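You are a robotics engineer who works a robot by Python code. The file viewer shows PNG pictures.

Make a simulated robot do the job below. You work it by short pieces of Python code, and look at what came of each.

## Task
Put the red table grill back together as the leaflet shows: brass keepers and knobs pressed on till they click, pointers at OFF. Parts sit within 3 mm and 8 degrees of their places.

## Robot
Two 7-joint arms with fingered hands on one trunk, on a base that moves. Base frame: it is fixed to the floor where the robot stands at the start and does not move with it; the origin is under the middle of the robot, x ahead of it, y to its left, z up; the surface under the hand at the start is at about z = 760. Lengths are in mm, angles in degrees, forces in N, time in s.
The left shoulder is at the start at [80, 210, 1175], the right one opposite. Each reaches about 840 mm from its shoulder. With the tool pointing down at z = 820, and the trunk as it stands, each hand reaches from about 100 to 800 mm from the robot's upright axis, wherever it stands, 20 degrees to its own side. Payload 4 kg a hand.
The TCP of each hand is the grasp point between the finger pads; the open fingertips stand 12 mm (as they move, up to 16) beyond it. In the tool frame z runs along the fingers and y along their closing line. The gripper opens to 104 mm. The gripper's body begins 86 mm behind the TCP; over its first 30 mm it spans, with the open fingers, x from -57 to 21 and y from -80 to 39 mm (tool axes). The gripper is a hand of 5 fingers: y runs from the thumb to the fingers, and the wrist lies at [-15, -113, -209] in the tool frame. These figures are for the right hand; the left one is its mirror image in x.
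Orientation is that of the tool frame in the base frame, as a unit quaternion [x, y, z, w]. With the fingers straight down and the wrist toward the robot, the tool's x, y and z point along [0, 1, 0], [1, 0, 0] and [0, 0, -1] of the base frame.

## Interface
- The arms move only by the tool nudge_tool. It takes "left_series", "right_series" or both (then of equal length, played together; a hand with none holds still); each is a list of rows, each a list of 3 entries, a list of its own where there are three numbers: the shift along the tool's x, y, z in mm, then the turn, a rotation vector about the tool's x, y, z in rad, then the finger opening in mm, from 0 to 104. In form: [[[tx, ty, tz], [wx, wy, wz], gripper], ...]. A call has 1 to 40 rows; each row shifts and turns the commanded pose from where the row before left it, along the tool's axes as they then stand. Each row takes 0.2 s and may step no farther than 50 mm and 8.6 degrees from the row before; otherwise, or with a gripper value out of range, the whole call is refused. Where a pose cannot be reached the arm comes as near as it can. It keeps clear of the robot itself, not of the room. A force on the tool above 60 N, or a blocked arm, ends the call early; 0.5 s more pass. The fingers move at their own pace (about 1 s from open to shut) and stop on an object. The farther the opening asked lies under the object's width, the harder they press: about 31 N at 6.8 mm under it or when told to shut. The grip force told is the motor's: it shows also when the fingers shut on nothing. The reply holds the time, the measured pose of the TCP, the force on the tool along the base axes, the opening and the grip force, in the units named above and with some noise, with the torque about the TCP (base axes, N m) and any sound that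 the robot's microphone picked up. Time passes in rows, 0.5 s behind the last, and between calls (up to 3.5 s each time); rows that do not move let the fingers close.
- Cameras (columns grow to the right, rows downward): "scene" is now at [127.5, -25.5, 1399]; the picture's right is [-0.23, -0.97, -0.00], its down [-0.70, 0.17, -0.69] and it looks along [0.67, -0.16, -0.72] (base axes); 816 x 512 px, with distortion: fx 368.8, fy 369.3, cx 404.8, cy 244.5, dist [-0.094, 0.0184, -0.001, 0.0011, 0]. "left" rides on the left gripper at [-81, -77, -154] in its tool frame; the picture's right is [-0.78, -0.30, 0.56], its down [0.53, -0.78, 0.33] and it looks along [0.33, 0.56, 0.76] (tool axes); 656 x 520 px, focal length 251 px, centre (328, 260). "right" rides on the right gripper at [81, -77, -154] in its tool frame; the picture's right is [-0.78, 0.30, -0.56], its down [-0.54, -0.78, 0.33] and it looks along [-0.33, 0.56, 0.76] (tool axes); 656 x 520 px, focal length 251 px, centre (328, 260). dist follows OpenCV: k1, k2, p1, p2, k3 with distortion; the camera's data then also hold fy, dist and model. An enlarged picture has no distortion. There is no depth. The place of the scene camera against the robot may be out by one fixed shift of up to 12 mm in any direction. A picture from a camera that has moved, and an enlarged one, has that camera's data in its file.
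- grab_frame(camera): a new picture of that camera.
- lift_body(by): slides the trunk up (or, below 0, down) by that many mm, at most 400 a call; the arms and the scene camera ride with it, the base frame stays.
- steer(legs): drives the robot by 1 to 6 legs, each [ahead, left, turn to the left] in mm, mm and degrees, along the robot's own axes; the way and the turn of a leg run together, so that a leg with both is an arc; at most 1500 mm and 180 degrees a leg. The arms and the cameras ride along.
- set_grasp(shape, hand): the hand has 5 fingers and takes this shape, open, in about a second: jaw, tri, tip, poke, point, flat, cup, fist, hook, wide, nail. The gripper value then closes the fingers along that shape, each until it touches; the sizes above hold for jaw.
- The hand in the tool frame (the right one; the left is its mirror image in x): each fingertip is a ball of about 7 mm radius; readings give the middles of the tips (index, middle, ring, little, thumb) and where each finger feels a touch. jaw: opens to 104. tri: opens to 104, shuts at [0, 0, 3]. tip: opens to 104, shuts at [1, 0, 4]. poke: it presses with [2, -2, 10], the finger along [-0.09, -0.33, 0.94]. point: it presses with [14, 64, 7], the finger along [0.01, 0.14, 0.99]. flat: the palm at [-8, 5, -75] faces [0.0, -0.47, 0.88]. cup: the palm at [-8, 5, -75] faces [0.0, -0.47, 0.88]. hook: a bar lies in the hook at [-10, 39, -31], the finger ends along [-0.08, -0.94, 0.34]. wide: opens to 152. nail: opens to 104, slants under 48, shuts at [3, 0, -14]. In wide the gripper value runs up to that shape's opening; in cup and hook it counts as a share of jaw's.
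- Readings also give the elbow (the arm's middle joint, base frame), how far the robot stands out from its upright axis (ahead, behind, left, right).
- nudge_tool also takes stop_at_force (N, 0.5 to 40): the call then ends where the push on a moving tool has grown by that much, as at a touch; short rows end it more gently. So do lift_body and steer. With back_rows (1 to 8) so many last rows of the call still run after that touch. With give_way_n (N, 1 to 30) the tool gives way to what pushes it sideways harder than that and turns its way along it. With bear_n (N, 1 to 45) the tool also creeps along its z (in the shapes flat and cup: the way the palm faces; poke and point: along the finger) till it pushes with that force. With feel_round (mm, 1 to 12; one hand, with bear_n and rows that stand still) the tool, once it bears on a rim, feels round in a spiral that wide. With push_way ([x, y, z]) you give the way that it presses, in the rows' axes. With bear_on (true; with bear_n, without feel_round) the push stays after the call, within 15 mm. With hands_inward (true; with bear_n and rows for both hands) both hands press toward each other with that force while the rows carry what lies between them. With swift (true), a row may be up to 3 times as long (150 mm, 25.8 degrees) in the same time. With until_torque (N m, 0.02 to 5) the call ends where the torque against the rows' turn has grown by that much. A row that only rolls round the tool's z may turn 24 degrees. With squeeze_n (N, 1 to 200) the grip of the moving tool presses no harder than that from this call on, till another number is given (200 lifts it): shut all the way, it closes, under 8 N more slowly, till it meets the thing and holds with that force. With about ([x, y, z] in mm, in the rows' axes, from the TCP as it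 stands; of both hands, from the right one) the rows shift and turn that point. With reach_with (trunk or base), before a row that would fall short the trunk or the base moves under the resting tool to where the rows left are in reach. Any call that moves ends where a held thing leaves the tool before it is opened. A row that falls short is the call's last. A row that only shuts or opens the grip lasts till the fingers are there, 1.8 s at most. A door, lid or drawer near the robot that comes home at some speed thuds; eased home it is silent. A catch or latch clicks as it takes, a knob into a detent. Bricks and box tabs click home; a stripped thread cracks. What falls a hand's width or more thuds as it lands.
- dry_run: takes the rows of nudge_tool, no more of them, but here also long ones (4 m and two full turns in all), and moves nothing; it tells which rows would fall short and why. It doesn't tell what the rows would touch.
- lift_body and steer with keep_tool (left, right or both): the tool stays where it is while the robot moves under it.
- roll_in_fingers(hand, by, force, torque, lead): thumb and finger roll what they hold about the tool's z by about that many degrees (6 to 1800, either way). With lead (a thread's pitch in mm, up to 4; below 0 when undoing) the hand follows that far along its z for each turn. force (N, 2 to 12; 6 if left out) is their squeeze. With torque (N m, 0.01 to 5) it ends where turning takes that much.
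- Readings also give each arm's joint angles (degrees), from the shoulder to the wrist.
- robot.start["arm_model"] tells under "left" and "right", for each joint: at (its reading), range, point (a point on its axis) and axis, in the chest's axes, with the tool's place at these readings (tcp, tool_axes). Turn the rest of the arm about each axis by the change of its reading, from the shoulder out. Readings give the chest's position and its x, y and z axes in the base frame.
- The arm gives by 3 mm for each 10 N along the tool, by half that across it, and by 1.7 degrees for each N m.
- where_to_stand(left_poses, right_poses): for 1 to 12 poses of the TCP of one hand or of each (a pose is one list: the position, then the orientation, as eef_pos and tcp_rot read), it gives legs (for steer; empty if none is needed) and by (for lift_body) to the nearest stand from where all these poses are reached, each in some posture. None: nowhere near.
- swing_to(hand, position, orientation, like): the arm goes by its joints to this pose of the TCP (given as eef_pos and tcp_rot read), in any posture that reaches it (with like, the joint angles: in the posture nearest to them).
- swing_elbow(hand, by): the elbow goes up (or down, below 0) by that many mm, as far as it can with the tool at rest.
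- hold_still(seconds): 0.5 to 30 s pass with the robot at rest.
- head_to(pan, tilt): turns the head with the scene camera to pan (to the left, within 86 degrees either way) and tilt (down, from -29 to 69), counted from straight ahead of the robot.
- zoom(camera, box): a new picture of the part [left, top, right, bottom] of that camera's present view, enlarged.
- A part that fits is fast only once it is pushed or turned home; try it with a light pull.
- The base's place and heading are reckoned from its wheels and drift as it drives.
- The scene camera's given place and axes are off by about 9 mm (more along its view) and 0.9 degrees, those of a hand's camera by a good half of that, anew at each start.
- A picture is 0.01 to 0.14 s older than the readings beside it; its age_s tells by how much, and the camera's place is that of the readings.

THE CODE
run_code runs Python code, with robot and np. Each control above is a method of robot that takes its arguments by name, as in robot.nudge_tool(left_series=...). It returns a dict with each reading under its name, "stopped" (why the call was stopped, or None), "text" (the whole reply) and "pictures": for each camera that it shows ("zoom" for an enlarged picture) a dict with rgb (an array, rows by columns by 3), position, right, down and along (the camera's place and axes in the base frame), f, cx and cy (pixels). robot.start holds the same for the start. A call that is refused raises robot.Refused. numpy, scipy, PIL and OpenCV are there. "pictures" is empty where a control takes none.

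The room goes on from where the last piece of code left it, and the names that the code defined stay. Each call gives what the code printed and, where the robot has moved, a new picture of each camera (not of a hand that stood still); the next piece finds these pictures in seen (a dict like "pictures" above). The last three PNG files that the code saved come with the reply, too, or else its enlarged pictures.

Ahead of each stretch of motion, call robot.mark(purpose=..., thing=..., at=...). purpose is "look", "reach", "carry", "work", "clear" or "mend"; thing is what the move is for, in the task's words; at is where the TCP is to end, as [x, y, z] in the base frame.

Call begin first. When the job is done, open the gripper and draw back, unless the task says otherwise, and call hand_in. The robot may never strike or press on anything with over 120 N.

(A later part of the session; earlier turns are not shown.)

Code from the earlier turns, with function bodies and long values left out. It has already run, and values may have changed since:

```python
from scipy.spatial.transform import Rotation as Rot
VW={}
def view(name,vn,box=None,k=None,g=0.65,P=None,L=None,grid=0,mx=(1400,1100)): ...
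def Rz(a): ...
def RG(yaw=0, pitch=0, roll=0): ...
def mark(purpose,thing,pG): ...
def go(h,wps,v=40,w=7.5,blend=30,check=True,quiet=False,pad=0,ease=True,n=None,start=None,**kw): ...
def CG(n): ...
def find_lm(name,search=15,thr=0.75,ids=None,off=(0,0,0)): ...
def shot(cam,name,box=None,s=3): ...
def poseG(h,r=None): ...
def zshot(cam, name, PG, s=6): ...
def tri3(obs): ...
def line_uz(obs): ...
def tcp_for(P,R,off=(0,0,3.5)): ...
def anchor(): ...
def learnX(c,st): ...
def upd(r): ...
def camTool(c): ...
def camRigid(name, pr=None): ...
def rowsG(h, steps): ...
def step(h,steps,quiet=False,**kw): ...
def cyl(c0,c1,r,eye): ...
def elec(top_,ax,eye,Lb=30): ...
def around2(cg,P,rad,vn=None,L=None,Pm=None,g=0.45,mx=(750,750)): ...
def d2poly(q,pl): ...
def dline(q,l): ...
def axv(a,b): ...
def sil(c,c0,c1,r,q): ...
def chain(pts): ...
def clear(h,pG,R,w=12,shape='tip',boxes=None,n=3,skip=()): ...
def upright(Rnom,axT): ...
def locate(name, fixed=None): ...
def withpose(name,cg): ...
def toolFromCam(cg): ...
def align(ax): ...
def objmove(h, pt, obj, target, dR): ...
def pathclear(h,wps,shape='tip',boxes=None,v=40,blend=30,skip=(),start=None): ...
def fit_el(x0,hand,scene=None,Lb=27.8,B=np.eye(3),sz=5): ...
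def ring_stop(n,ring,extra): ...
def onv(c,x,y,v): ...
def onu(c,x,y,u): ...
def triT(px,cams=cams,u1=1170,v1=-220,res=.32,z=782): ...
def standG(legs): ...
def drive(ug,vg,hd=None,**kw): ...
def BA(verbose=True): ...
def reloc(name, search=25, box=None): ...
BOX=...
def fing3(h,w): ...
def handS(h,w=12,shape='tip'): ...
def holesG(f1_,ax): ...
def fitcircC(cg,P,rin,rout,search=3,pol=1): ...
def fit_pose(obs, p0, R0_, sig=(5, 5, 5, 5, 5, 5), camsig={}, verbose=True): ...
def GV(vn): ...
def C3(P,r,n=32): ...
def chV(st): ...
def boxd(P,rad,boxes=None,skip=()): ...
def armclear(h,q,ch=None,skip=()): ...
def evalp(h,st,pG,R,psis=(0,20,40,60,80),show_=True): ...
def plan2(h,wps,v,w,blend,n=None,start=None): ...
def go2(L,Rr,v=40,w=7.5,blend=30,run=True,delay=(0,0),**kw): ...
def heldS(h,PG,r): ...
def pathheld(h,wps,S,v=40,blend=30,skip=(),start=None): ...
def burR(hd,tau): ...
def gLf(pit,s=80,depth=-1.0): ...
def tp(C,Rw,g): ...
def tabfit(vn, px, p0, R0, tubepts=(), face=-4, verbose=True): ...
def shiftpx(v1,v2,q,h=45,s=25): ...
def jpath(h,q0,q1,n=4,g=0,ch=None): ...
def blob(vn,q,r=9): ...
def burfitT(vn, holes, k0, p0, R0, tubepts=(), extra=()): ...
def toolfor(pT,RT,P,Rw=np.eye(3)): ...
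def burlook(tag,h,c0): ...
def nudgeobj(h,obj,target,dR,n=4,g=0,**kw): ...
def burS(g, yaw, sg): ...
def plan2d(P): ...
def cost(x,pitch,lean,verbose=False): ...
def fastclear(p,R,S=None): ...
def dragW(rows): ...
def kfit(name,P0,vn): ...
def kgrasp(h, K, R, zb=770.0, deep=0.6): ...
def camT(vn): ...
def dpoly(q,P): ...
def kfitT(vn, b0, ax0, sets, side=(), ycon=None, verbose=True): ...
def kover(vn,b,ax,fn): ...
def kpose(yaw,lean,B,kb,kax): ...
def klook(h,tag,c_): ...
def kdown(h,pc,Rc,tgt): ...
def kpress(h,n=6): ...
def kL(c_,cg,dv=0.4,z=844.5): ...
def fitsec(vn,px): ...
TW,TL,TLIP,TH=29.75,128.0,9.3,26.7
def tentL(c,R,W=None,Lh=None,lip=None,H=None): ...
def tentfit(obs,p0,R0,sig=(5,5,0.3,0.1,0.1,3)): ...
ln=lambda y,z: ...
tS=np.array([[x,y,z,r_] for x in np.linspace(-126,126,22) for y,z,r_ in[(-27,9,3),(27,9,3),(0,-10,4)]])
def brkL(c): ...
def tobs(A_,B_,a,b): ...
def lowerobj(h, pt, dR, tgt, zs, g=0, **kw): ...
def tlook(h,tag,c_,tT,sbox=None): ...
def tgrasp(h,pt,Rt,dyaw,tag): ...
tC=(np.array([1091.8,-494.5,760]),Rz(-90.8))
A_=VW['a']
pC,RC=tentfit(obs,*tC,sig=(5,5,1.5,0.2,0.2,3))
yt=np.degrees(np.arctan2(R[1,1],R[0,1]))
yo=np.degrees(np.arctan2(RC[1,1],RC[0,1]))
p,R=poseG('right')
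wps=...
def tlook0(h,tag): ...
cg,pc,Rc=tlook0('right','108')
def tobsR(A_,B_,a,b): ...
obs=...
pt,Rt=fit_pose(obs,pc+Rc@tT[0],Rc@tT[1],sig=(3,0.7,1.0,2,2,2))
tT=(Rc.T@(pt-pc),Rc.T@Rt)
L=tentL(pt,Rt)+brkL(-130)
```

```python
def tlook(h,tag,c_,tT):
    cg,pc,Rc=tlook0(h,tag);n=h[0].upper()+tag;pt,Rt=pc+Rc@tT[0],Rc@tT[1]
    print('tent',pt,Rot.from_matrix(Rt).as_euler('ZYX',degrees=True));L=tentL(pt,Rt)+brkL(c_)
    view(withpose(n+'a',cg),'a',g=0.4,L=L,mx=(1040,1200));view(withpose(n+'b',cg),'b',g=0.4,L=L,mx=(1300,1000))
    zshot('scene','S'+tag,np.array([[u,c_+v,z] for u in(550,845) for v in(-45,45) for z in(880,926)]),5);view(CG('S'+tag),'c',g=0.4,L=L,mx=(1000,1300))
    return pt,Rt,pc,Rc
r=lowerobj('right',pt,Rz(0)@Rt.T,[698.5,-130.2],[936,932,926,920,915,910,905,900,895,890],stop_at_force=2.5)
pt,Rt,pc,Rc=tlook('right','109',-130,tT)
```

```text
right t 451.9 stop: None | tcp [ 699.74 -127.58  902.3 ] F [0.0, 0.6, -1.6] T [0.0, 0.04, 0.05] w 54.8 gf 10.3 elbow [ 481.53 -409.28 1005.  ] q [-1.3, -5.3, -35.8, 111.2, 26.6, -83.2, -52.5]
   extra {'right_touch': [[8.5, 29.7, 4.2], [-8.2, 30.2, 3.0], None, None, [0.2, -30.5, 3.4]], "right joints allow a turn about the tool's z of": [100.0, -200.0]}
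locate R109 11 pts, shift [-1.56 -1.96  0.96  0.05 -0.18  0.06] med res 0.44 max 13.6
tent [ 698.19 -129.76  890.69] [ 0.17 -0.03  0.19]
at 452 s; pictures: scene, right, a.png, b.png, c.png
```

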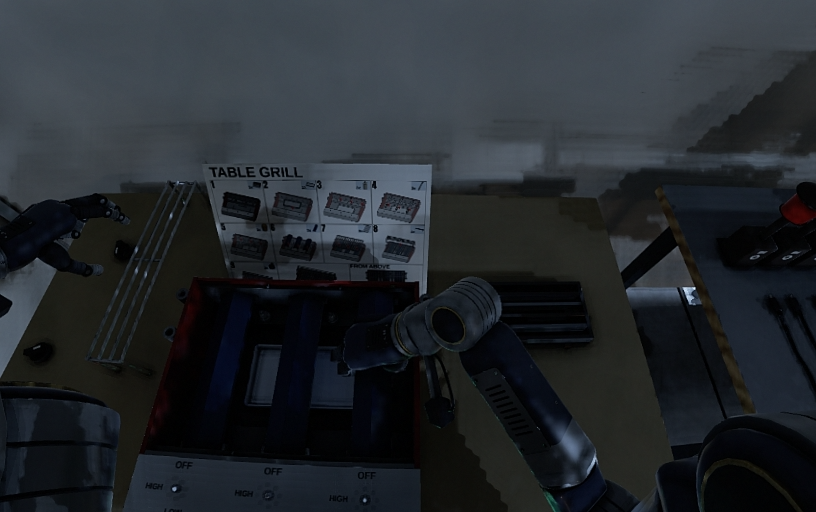

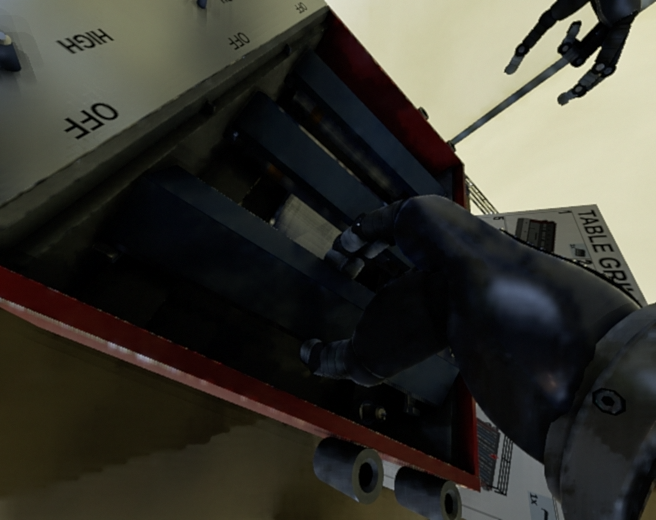

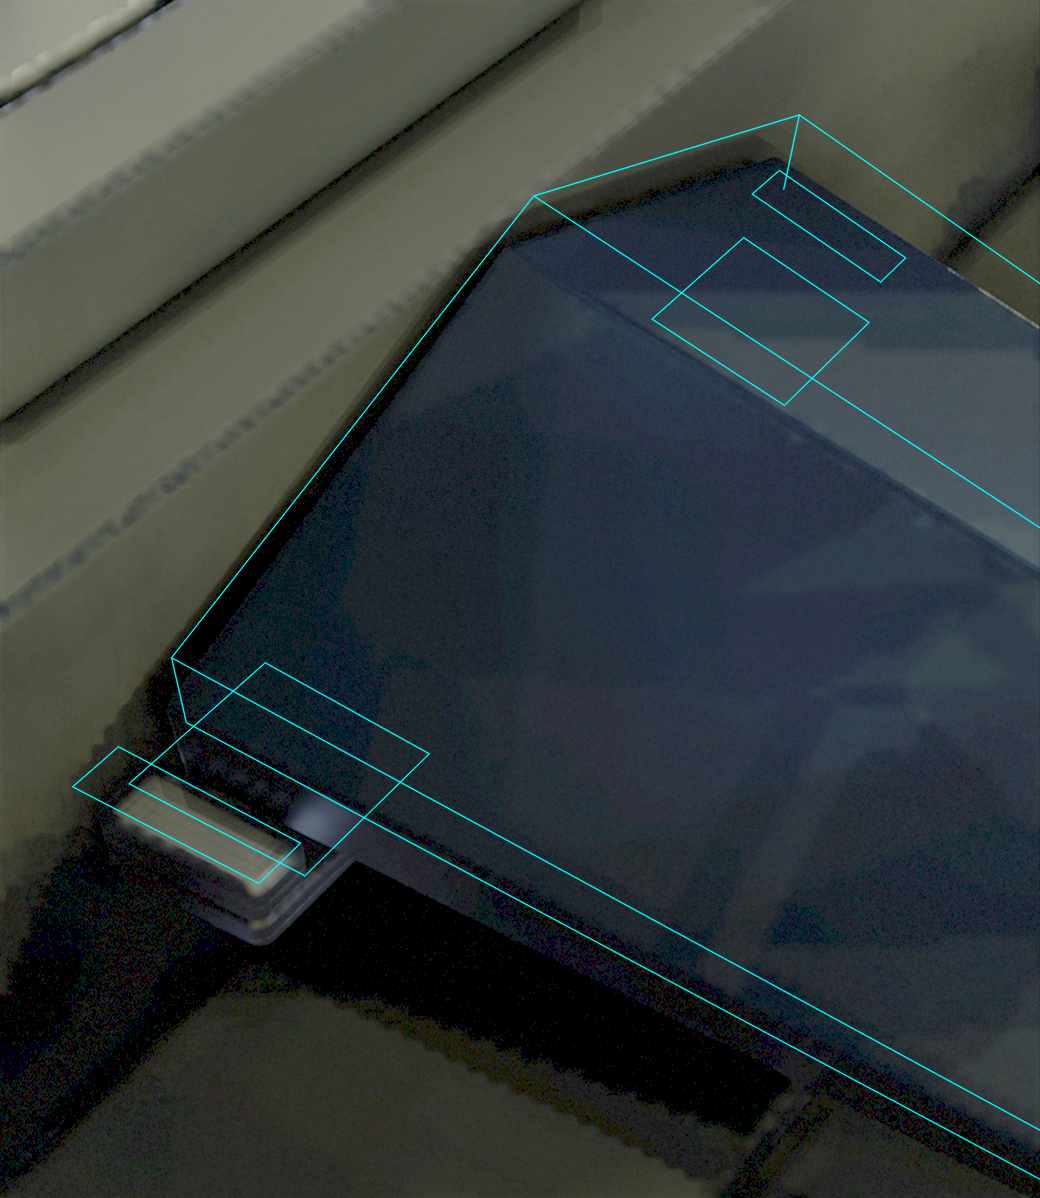

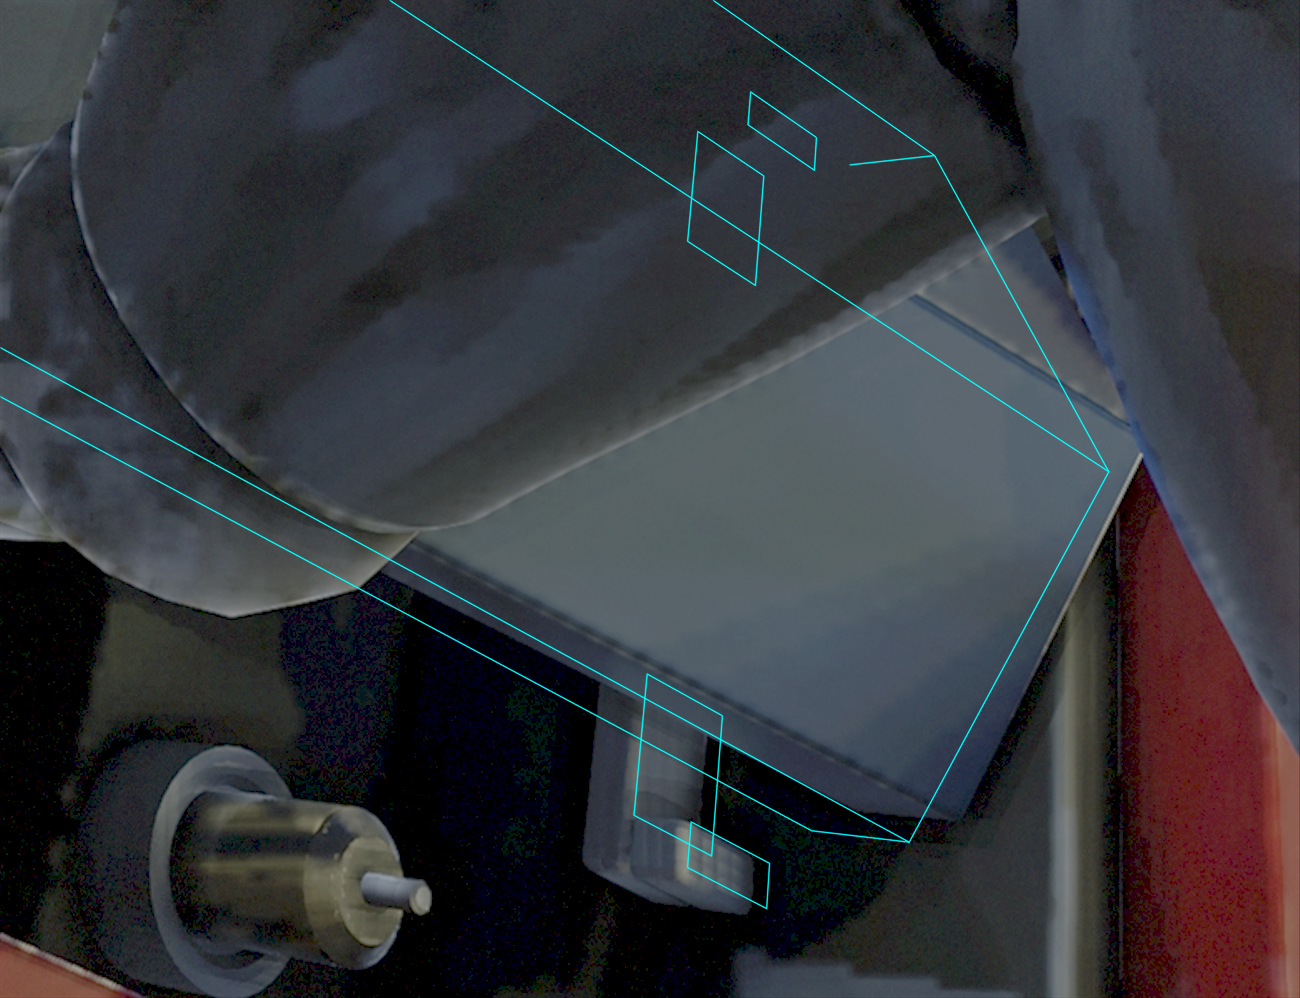

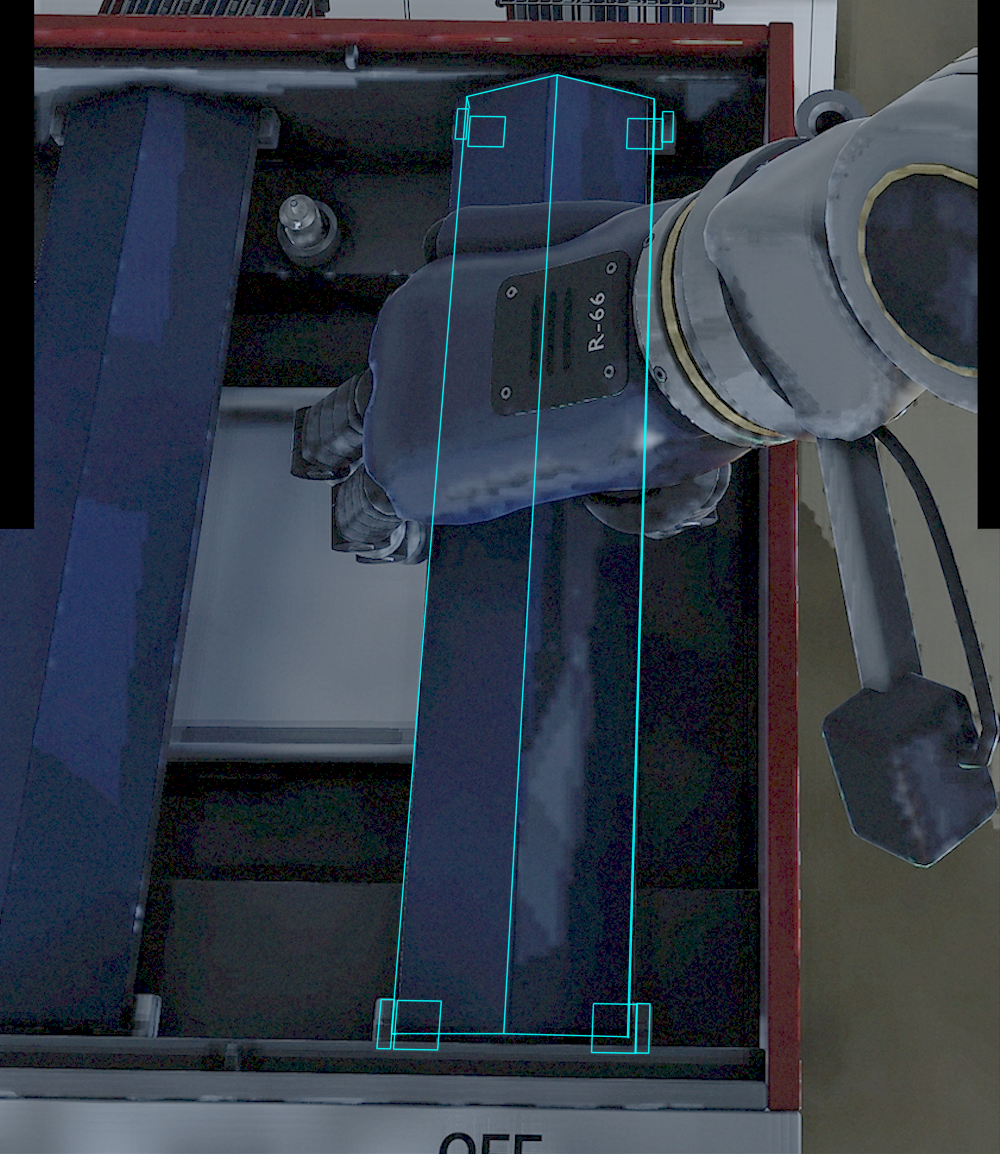

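```python
obs=tobsR(VW['a'],VW['b'],[(778,158),(508,247),(168,708),(185,770),(1040,327),(1040,577),(760,1072)],[(958,820),(1150,436),(912,295),(383,570)])
obs=[o for i,o in enumerate(obs) if i not in (8,6)]+[(VW['b'],[[TL,0,TH],[TL,-TW,TLIP]],(1142,455),.3,0),(VW['b'],ln(0,TH),(1128,426),.3,0)]
pt,Rt=fit_pose(obs,pc+Rc@tT[0],Rc@tT[1],sig=(3,0.7,1.0,3,3,3))
tT=(Rc.T@(pt-pc),Rc.T@Rt);print(tT[0],Rot.from_matrix(tT[1]).as_rotvec(degrees=True))
L=tentL(pt,Rt);cg=withpose('R109',locate('R109'))
view(withpose('R109a',cg),'a',g=0.4,L=L,mx=(1040,1200));view(withpose('R109b',cg),'b',g=0.4,L=L,mx=(1300,1000));view(CG('S109'),'c',g=0.4,L=L,mx=(1000,1300));
```

```text
pose [ 698.54 -129.4   890.62] ypr [ 0.97 -1.9   0.17] sd [0.31 0.25 0.33 0.46 0.28 0.14] camshift [] maxres 1.5
[-0.71  0.01 12.34] [  0.25 178.99   0.76]
locate R109 11 pts, shift [-1.56 -1.96  0.96  0.05 -0.18  0.06] med res 0.44 max 13.6
at 452 s; pictures: a.png, b.png, c.png
```

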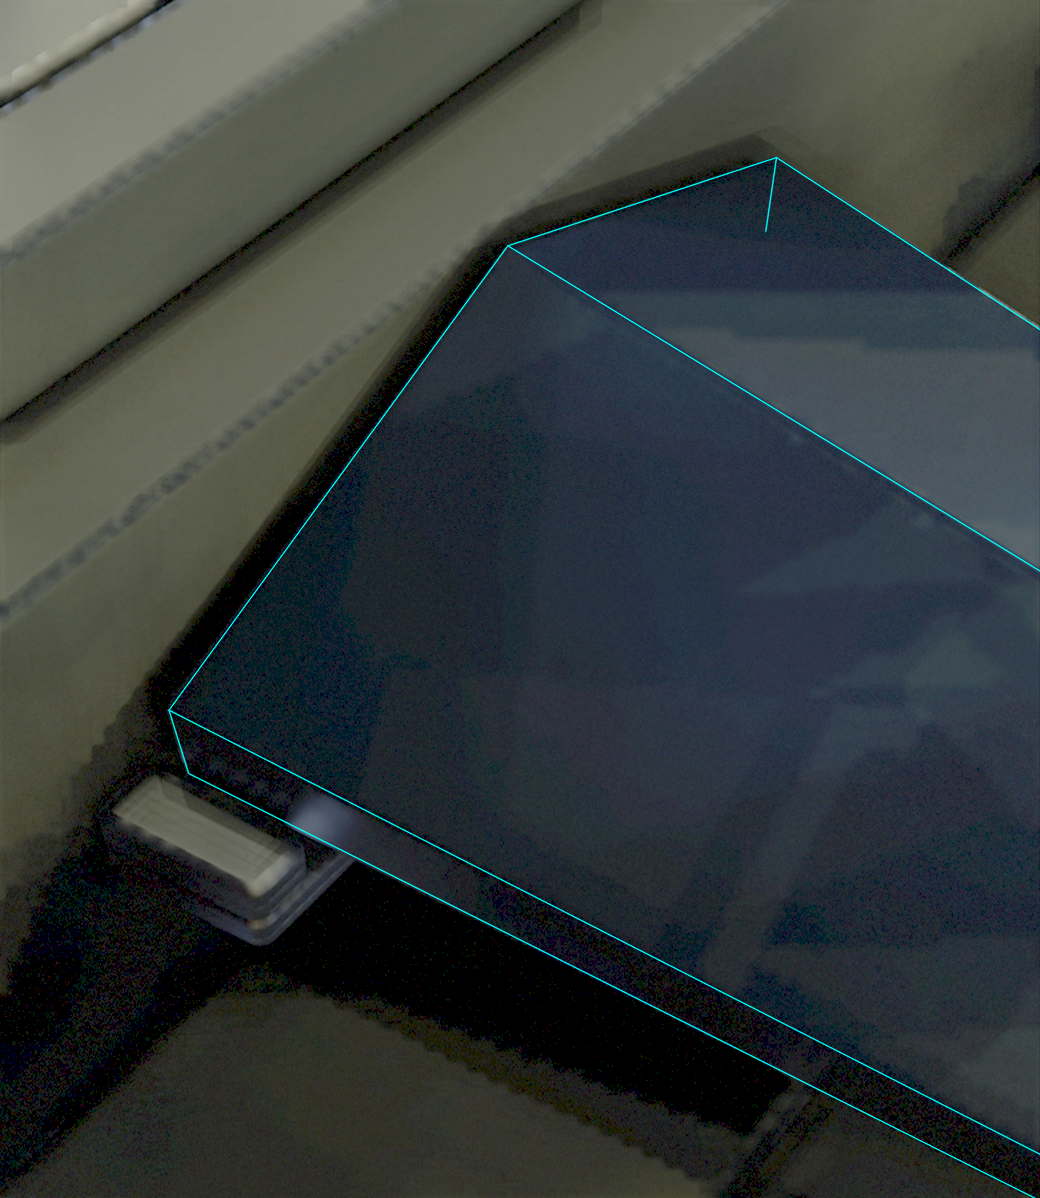

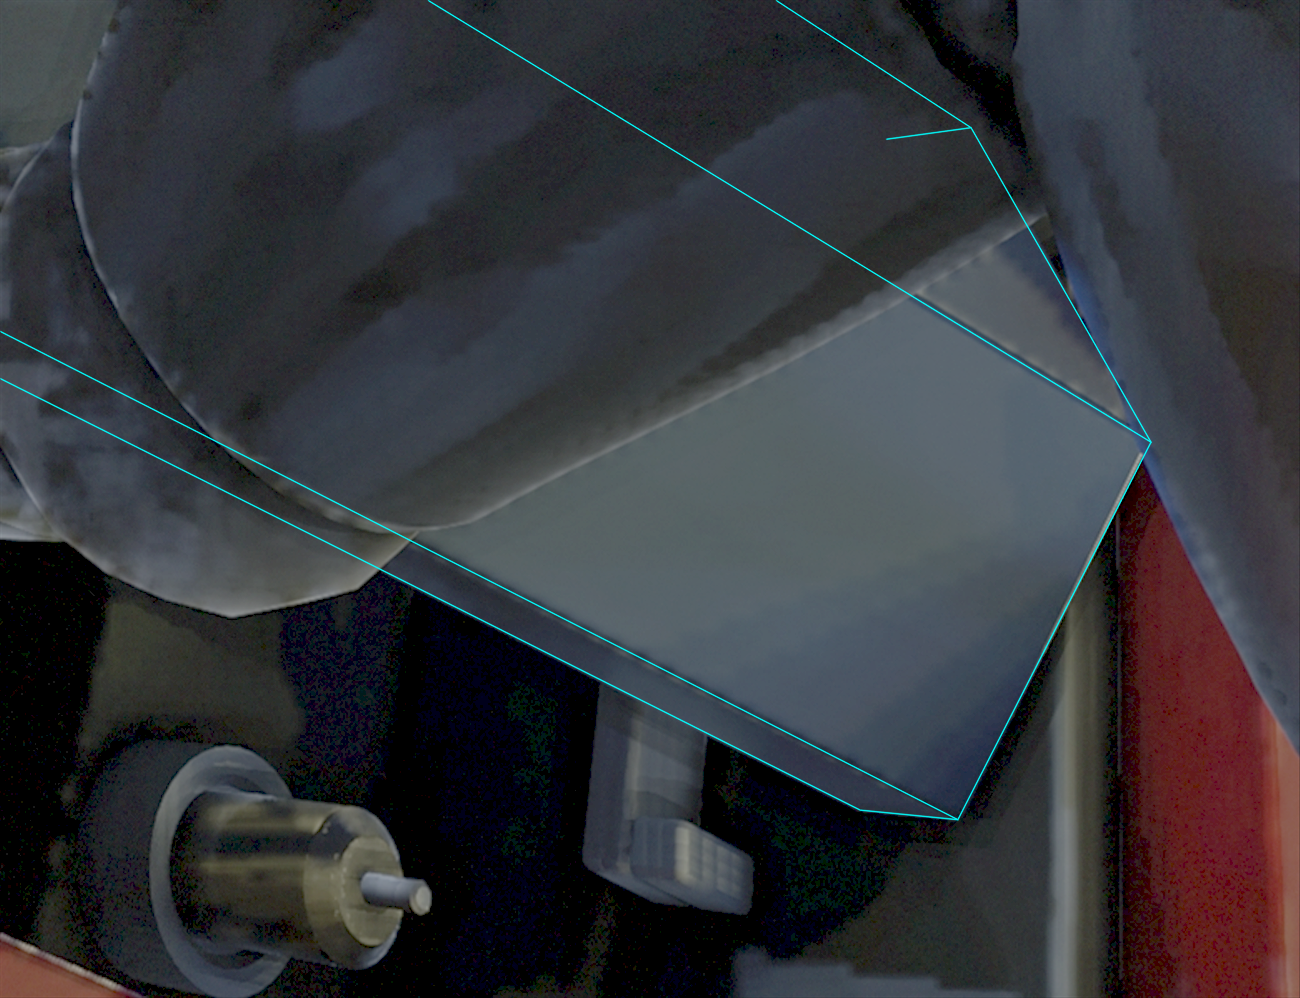

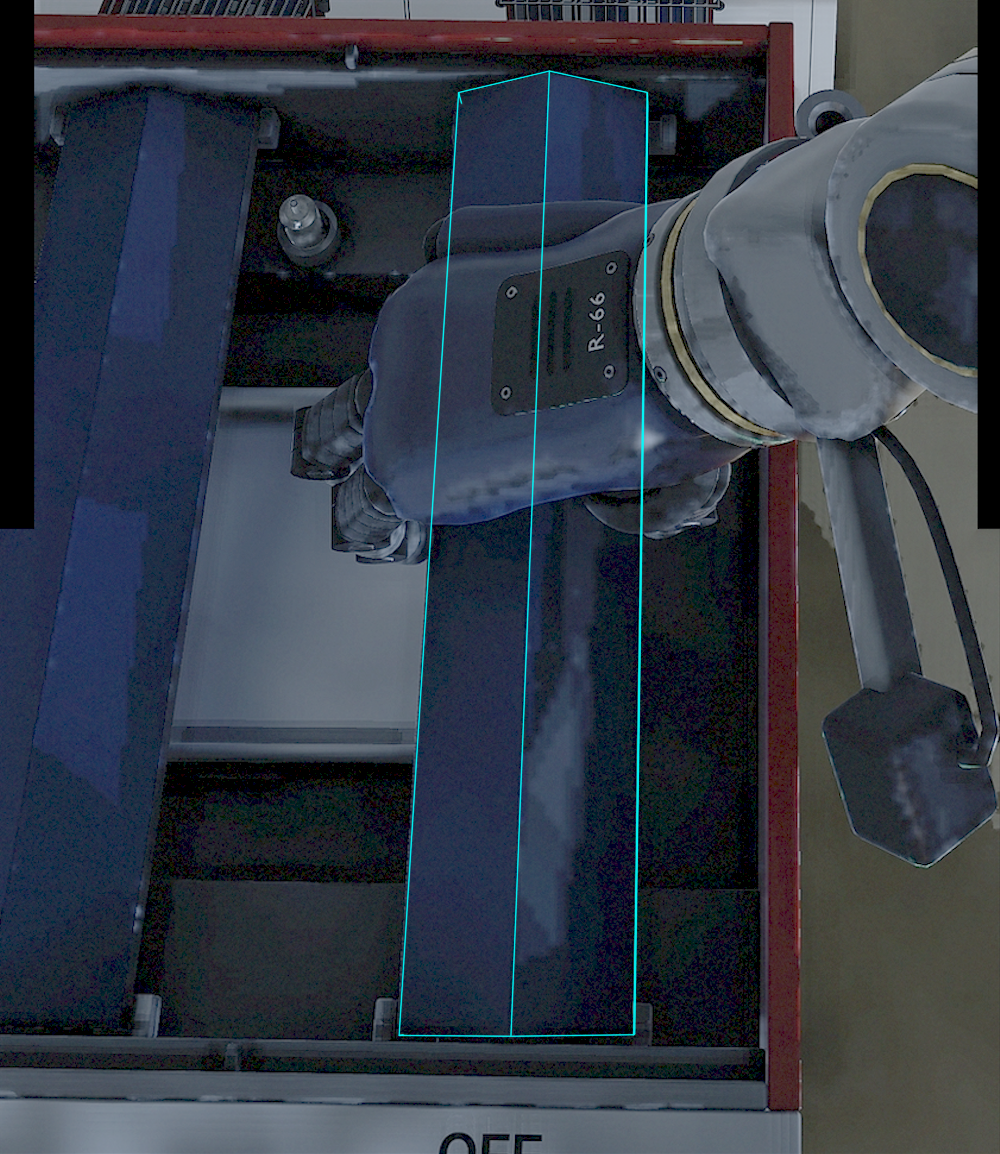

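```python
z0=poseG('right')[0][2]
r=lowerobj('right',pt,Rz(0)@Rt.T,[697.8,-130.1],[890,888.5,886.5,884,882,880,878.5,877,875.5,874,872.5],stop_at_force=3.5)
print('bottom',pt[2]+poseG('right')[0][2]-z0)
pt,Rt,pc,Rc=tlook('right','110',-130,tT)
```

```text
right t 453.7 stop: stopped in row 6 (right hand): the force on the tool changed by as much as was asked; the commanded pose now lies on the row's line, as far along as the tool got | tcp [ 699.21 -127.09  897.1 ] F [1.0, 0.3, 0.7] T [0.0, -0.02, -0.02] w 54.8 gf 9.9 elbow [ 486.16 -409.71 1004.6 ] q [-1.1, -5.0, -35.5, 109.7, 27.5, -83.0, -51.5]
   extra {'right_touch': [[7.7, 29.9, 3.1], [-9.4, 30.1, 3.0], None, None, [1.1, -29.5, 3.0]], "right joints allow a turn about the tool's z of": [100.0, -190.0], 'stopped in row 6 (right hand)': "the force on the tool changed by as much as was asked; the commanded pose now lies on the row's line, as far along as the tool got"}
bottom 885.4159567491122
locate R110 13 pts, shift [-0.44 -2.94  0.52  0.11 -0.36 -0.1 ] med res 0.54 max 60.4
tent [ 698.25 -129.9   884.77] [ 0.05  0.12 -0.03]
at 454 s; pictures: scene, right, a.png, b.png, c.png
```

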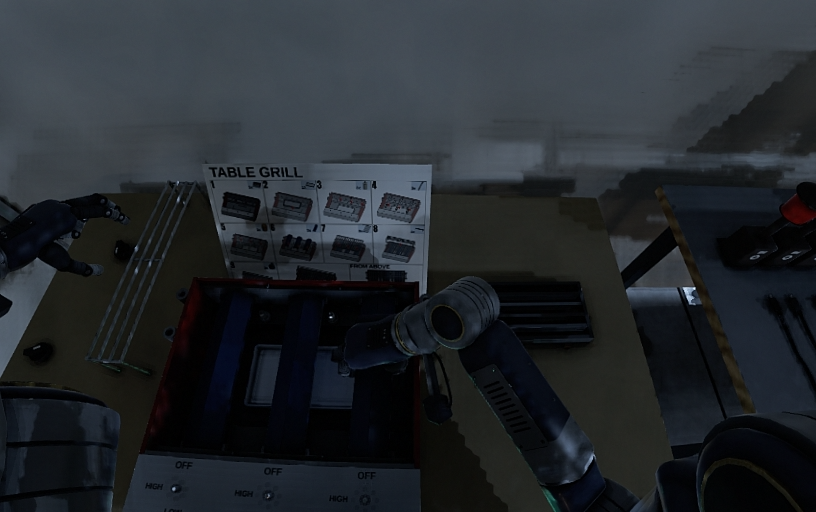

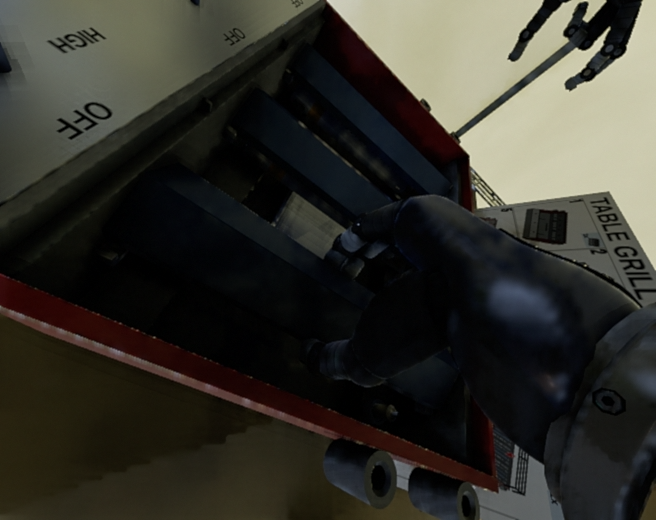

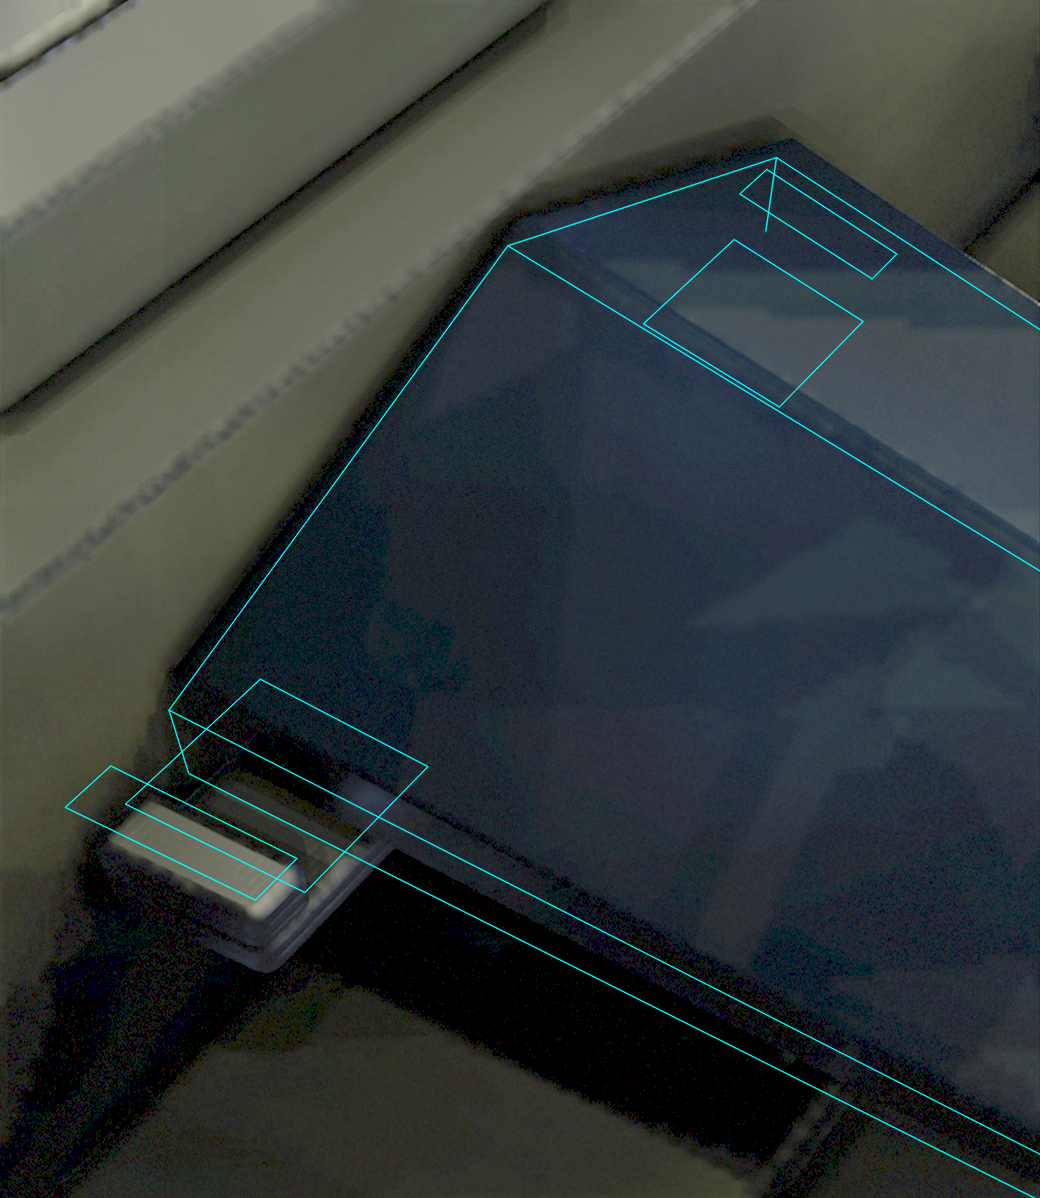

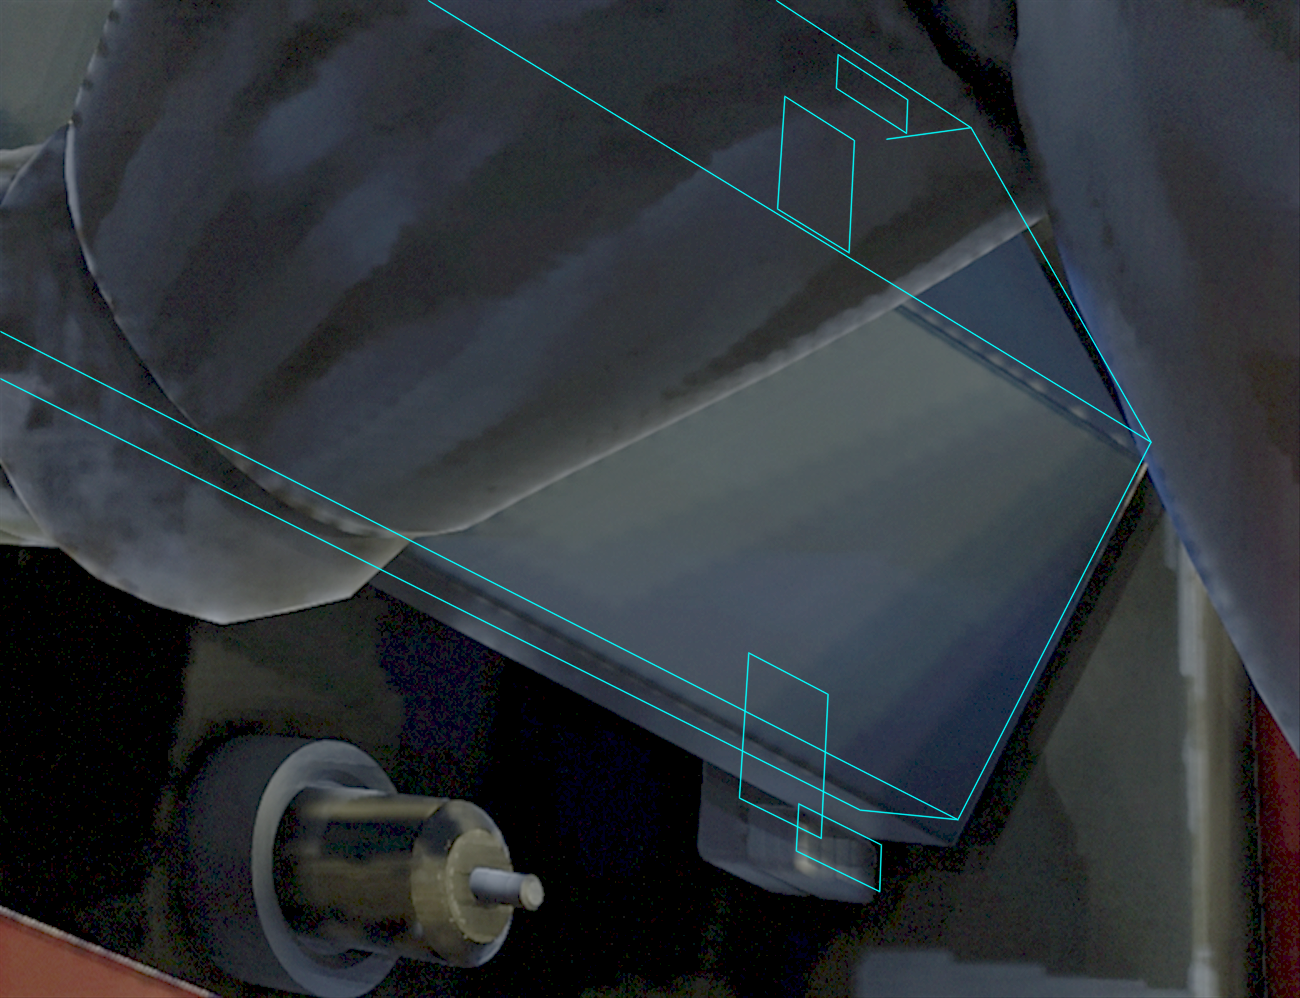

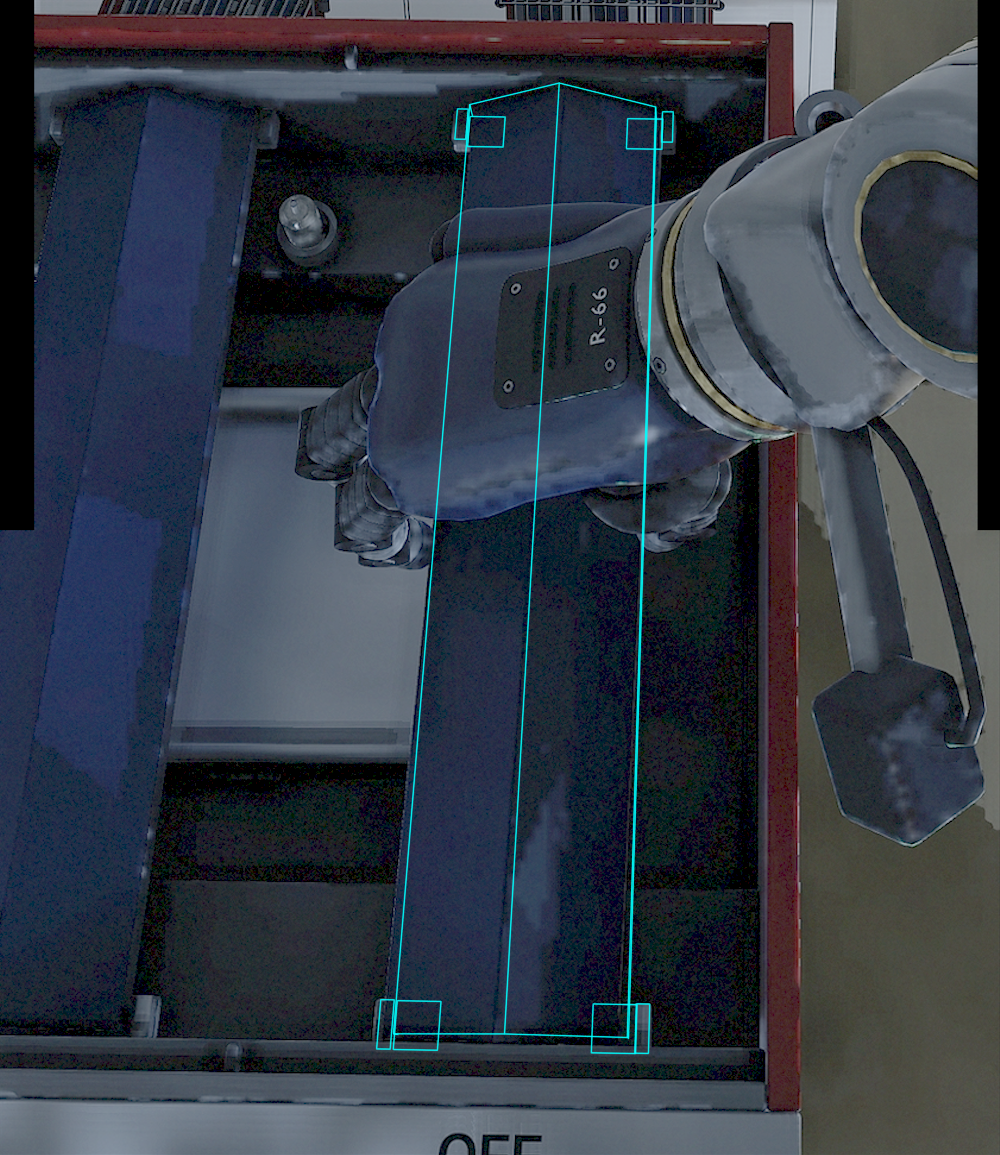

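```python
A_,B_=VW['a'],VW['b']
obs=[(A_,[-TL,TW,TLIP],(793,140),.3,0),(A_,[-TL,0,TH],(522,219),.4,0),(A_,[-TL,-TW,TLIP],(174,680),.7,0),(A_,ln(TW,TLIP),(1040,304),.3,0),(A_,ln(0,TH),(1040,550),.3,0),(A_,ln(-TW,0),(840,1083),.4,0),(A_,ln(-TW,0),(393,848),.4,0),
(B_,[TL,-TW,TLIP],(953,845),.3,0),(B_,[[TL,0,TH],[TL,-TW,TLIP]],(1146,467),.3,0),(B_,ln(0,TH),(900,305),.3,0),(B_,ln(0,TH),(1130,455),.3,0),(B_,ln(-TW,0),(500,657),.4,0)]
pt,Rt=fit_pose(obs,pc+Rc@tT[0],Rc@tT[1],sig=(3,0.7,1.0,3,3,3))
tT=(Rc.T@(pt-pc),Rc.T@Rt);print(tT[0],Rot.from_matrix(tT[1]).as_rotvec(degrees=True))
view(CG('S110'),'c',g=0.4,L=tentL(pt,Rt),mx=(1000,1300));
```

```text
pose [ 698.07 -130.21  885.27] ypr [-0.72  0.41 -0.08] sd [0.32 0.24 0.32 0.49 0.26 0.14] camshift [] maxres 1.1
[-0.52 -0.29 11.84] [ -0.96 179.28   0.83]
at 454 s; pictures: c.png
```

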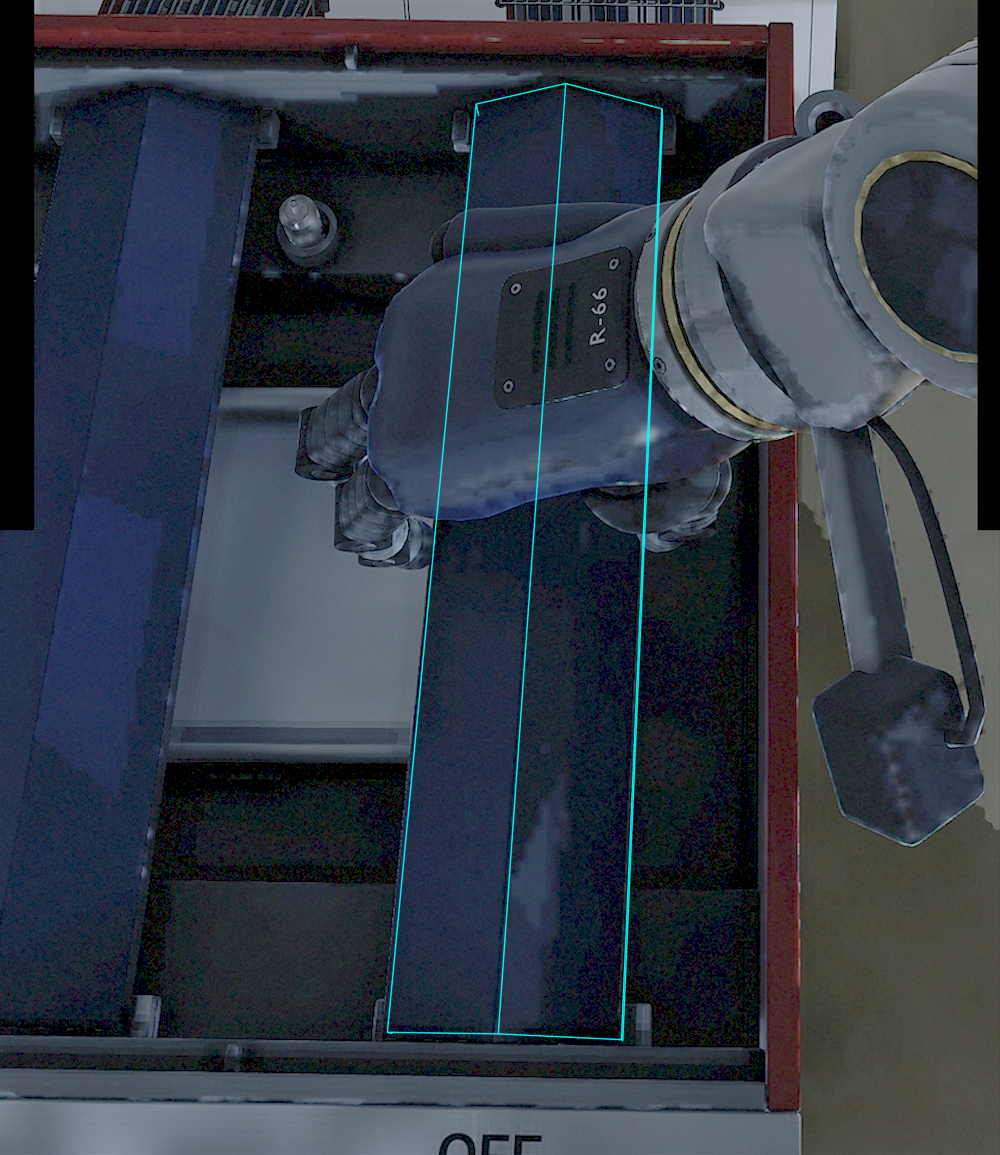

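```python
z0=poseG('right')[0][2]
r=step('right',[((0,0,1.3),Rz(0.3),0),((-0.2,-0.1,0),Rz(0.45),0),((0,0,-1.5),None,0)]+[((0,0,-1.7),None,0)]*7,stop_at_force=3.5)
print('bottom',pt[2]+poseG('right')[0][2]-z0)
pt,Rt,pc,Rc=tlook('right','111',-130,tT)
```

```text
right t 456.0 stop: stopped in row 9 (right hand): the force on the tool changed by as much as was asked; the commanded pose now lies on the row's line, as far along as the tool got | tcp [ 698.56 -126.52  890.3 ] F [0.1, 0.3, -0.6] T [-0.07, -0.03, -0.03] w 55.0 gf 10.4 elbow [ 483.47 -409.63 1004.4 ] q [-1.1, -5.2, -35.3, 108.7, 27.6, -82.4, -52.6]
   extra {'right_touch': [[7.6, 30.0, 4.2], [-8.6, 29.9, 3.1], None, None, [1.2, -29.9, 2.9]], "right joints allow a turn about the tool's z of": [100.0, -190.0], 'stopped in row 9 (right hand)': "the force on the tool changed by as much as was asked; the commanded pose now lies on the row's line, as far along as the tool got"}
bottom 878.4720827382743
locate R111 11 pts, shift [-1.39 -3.09  0.6   0.04 -0.16  0.02] med res 0.31 max 3.5
tent [ 697.02 -129.86  878.8 ] [-0.36  0.41 -0.12]
at 456 s; pictures: scene, right, a.png, b.png, c.png
```

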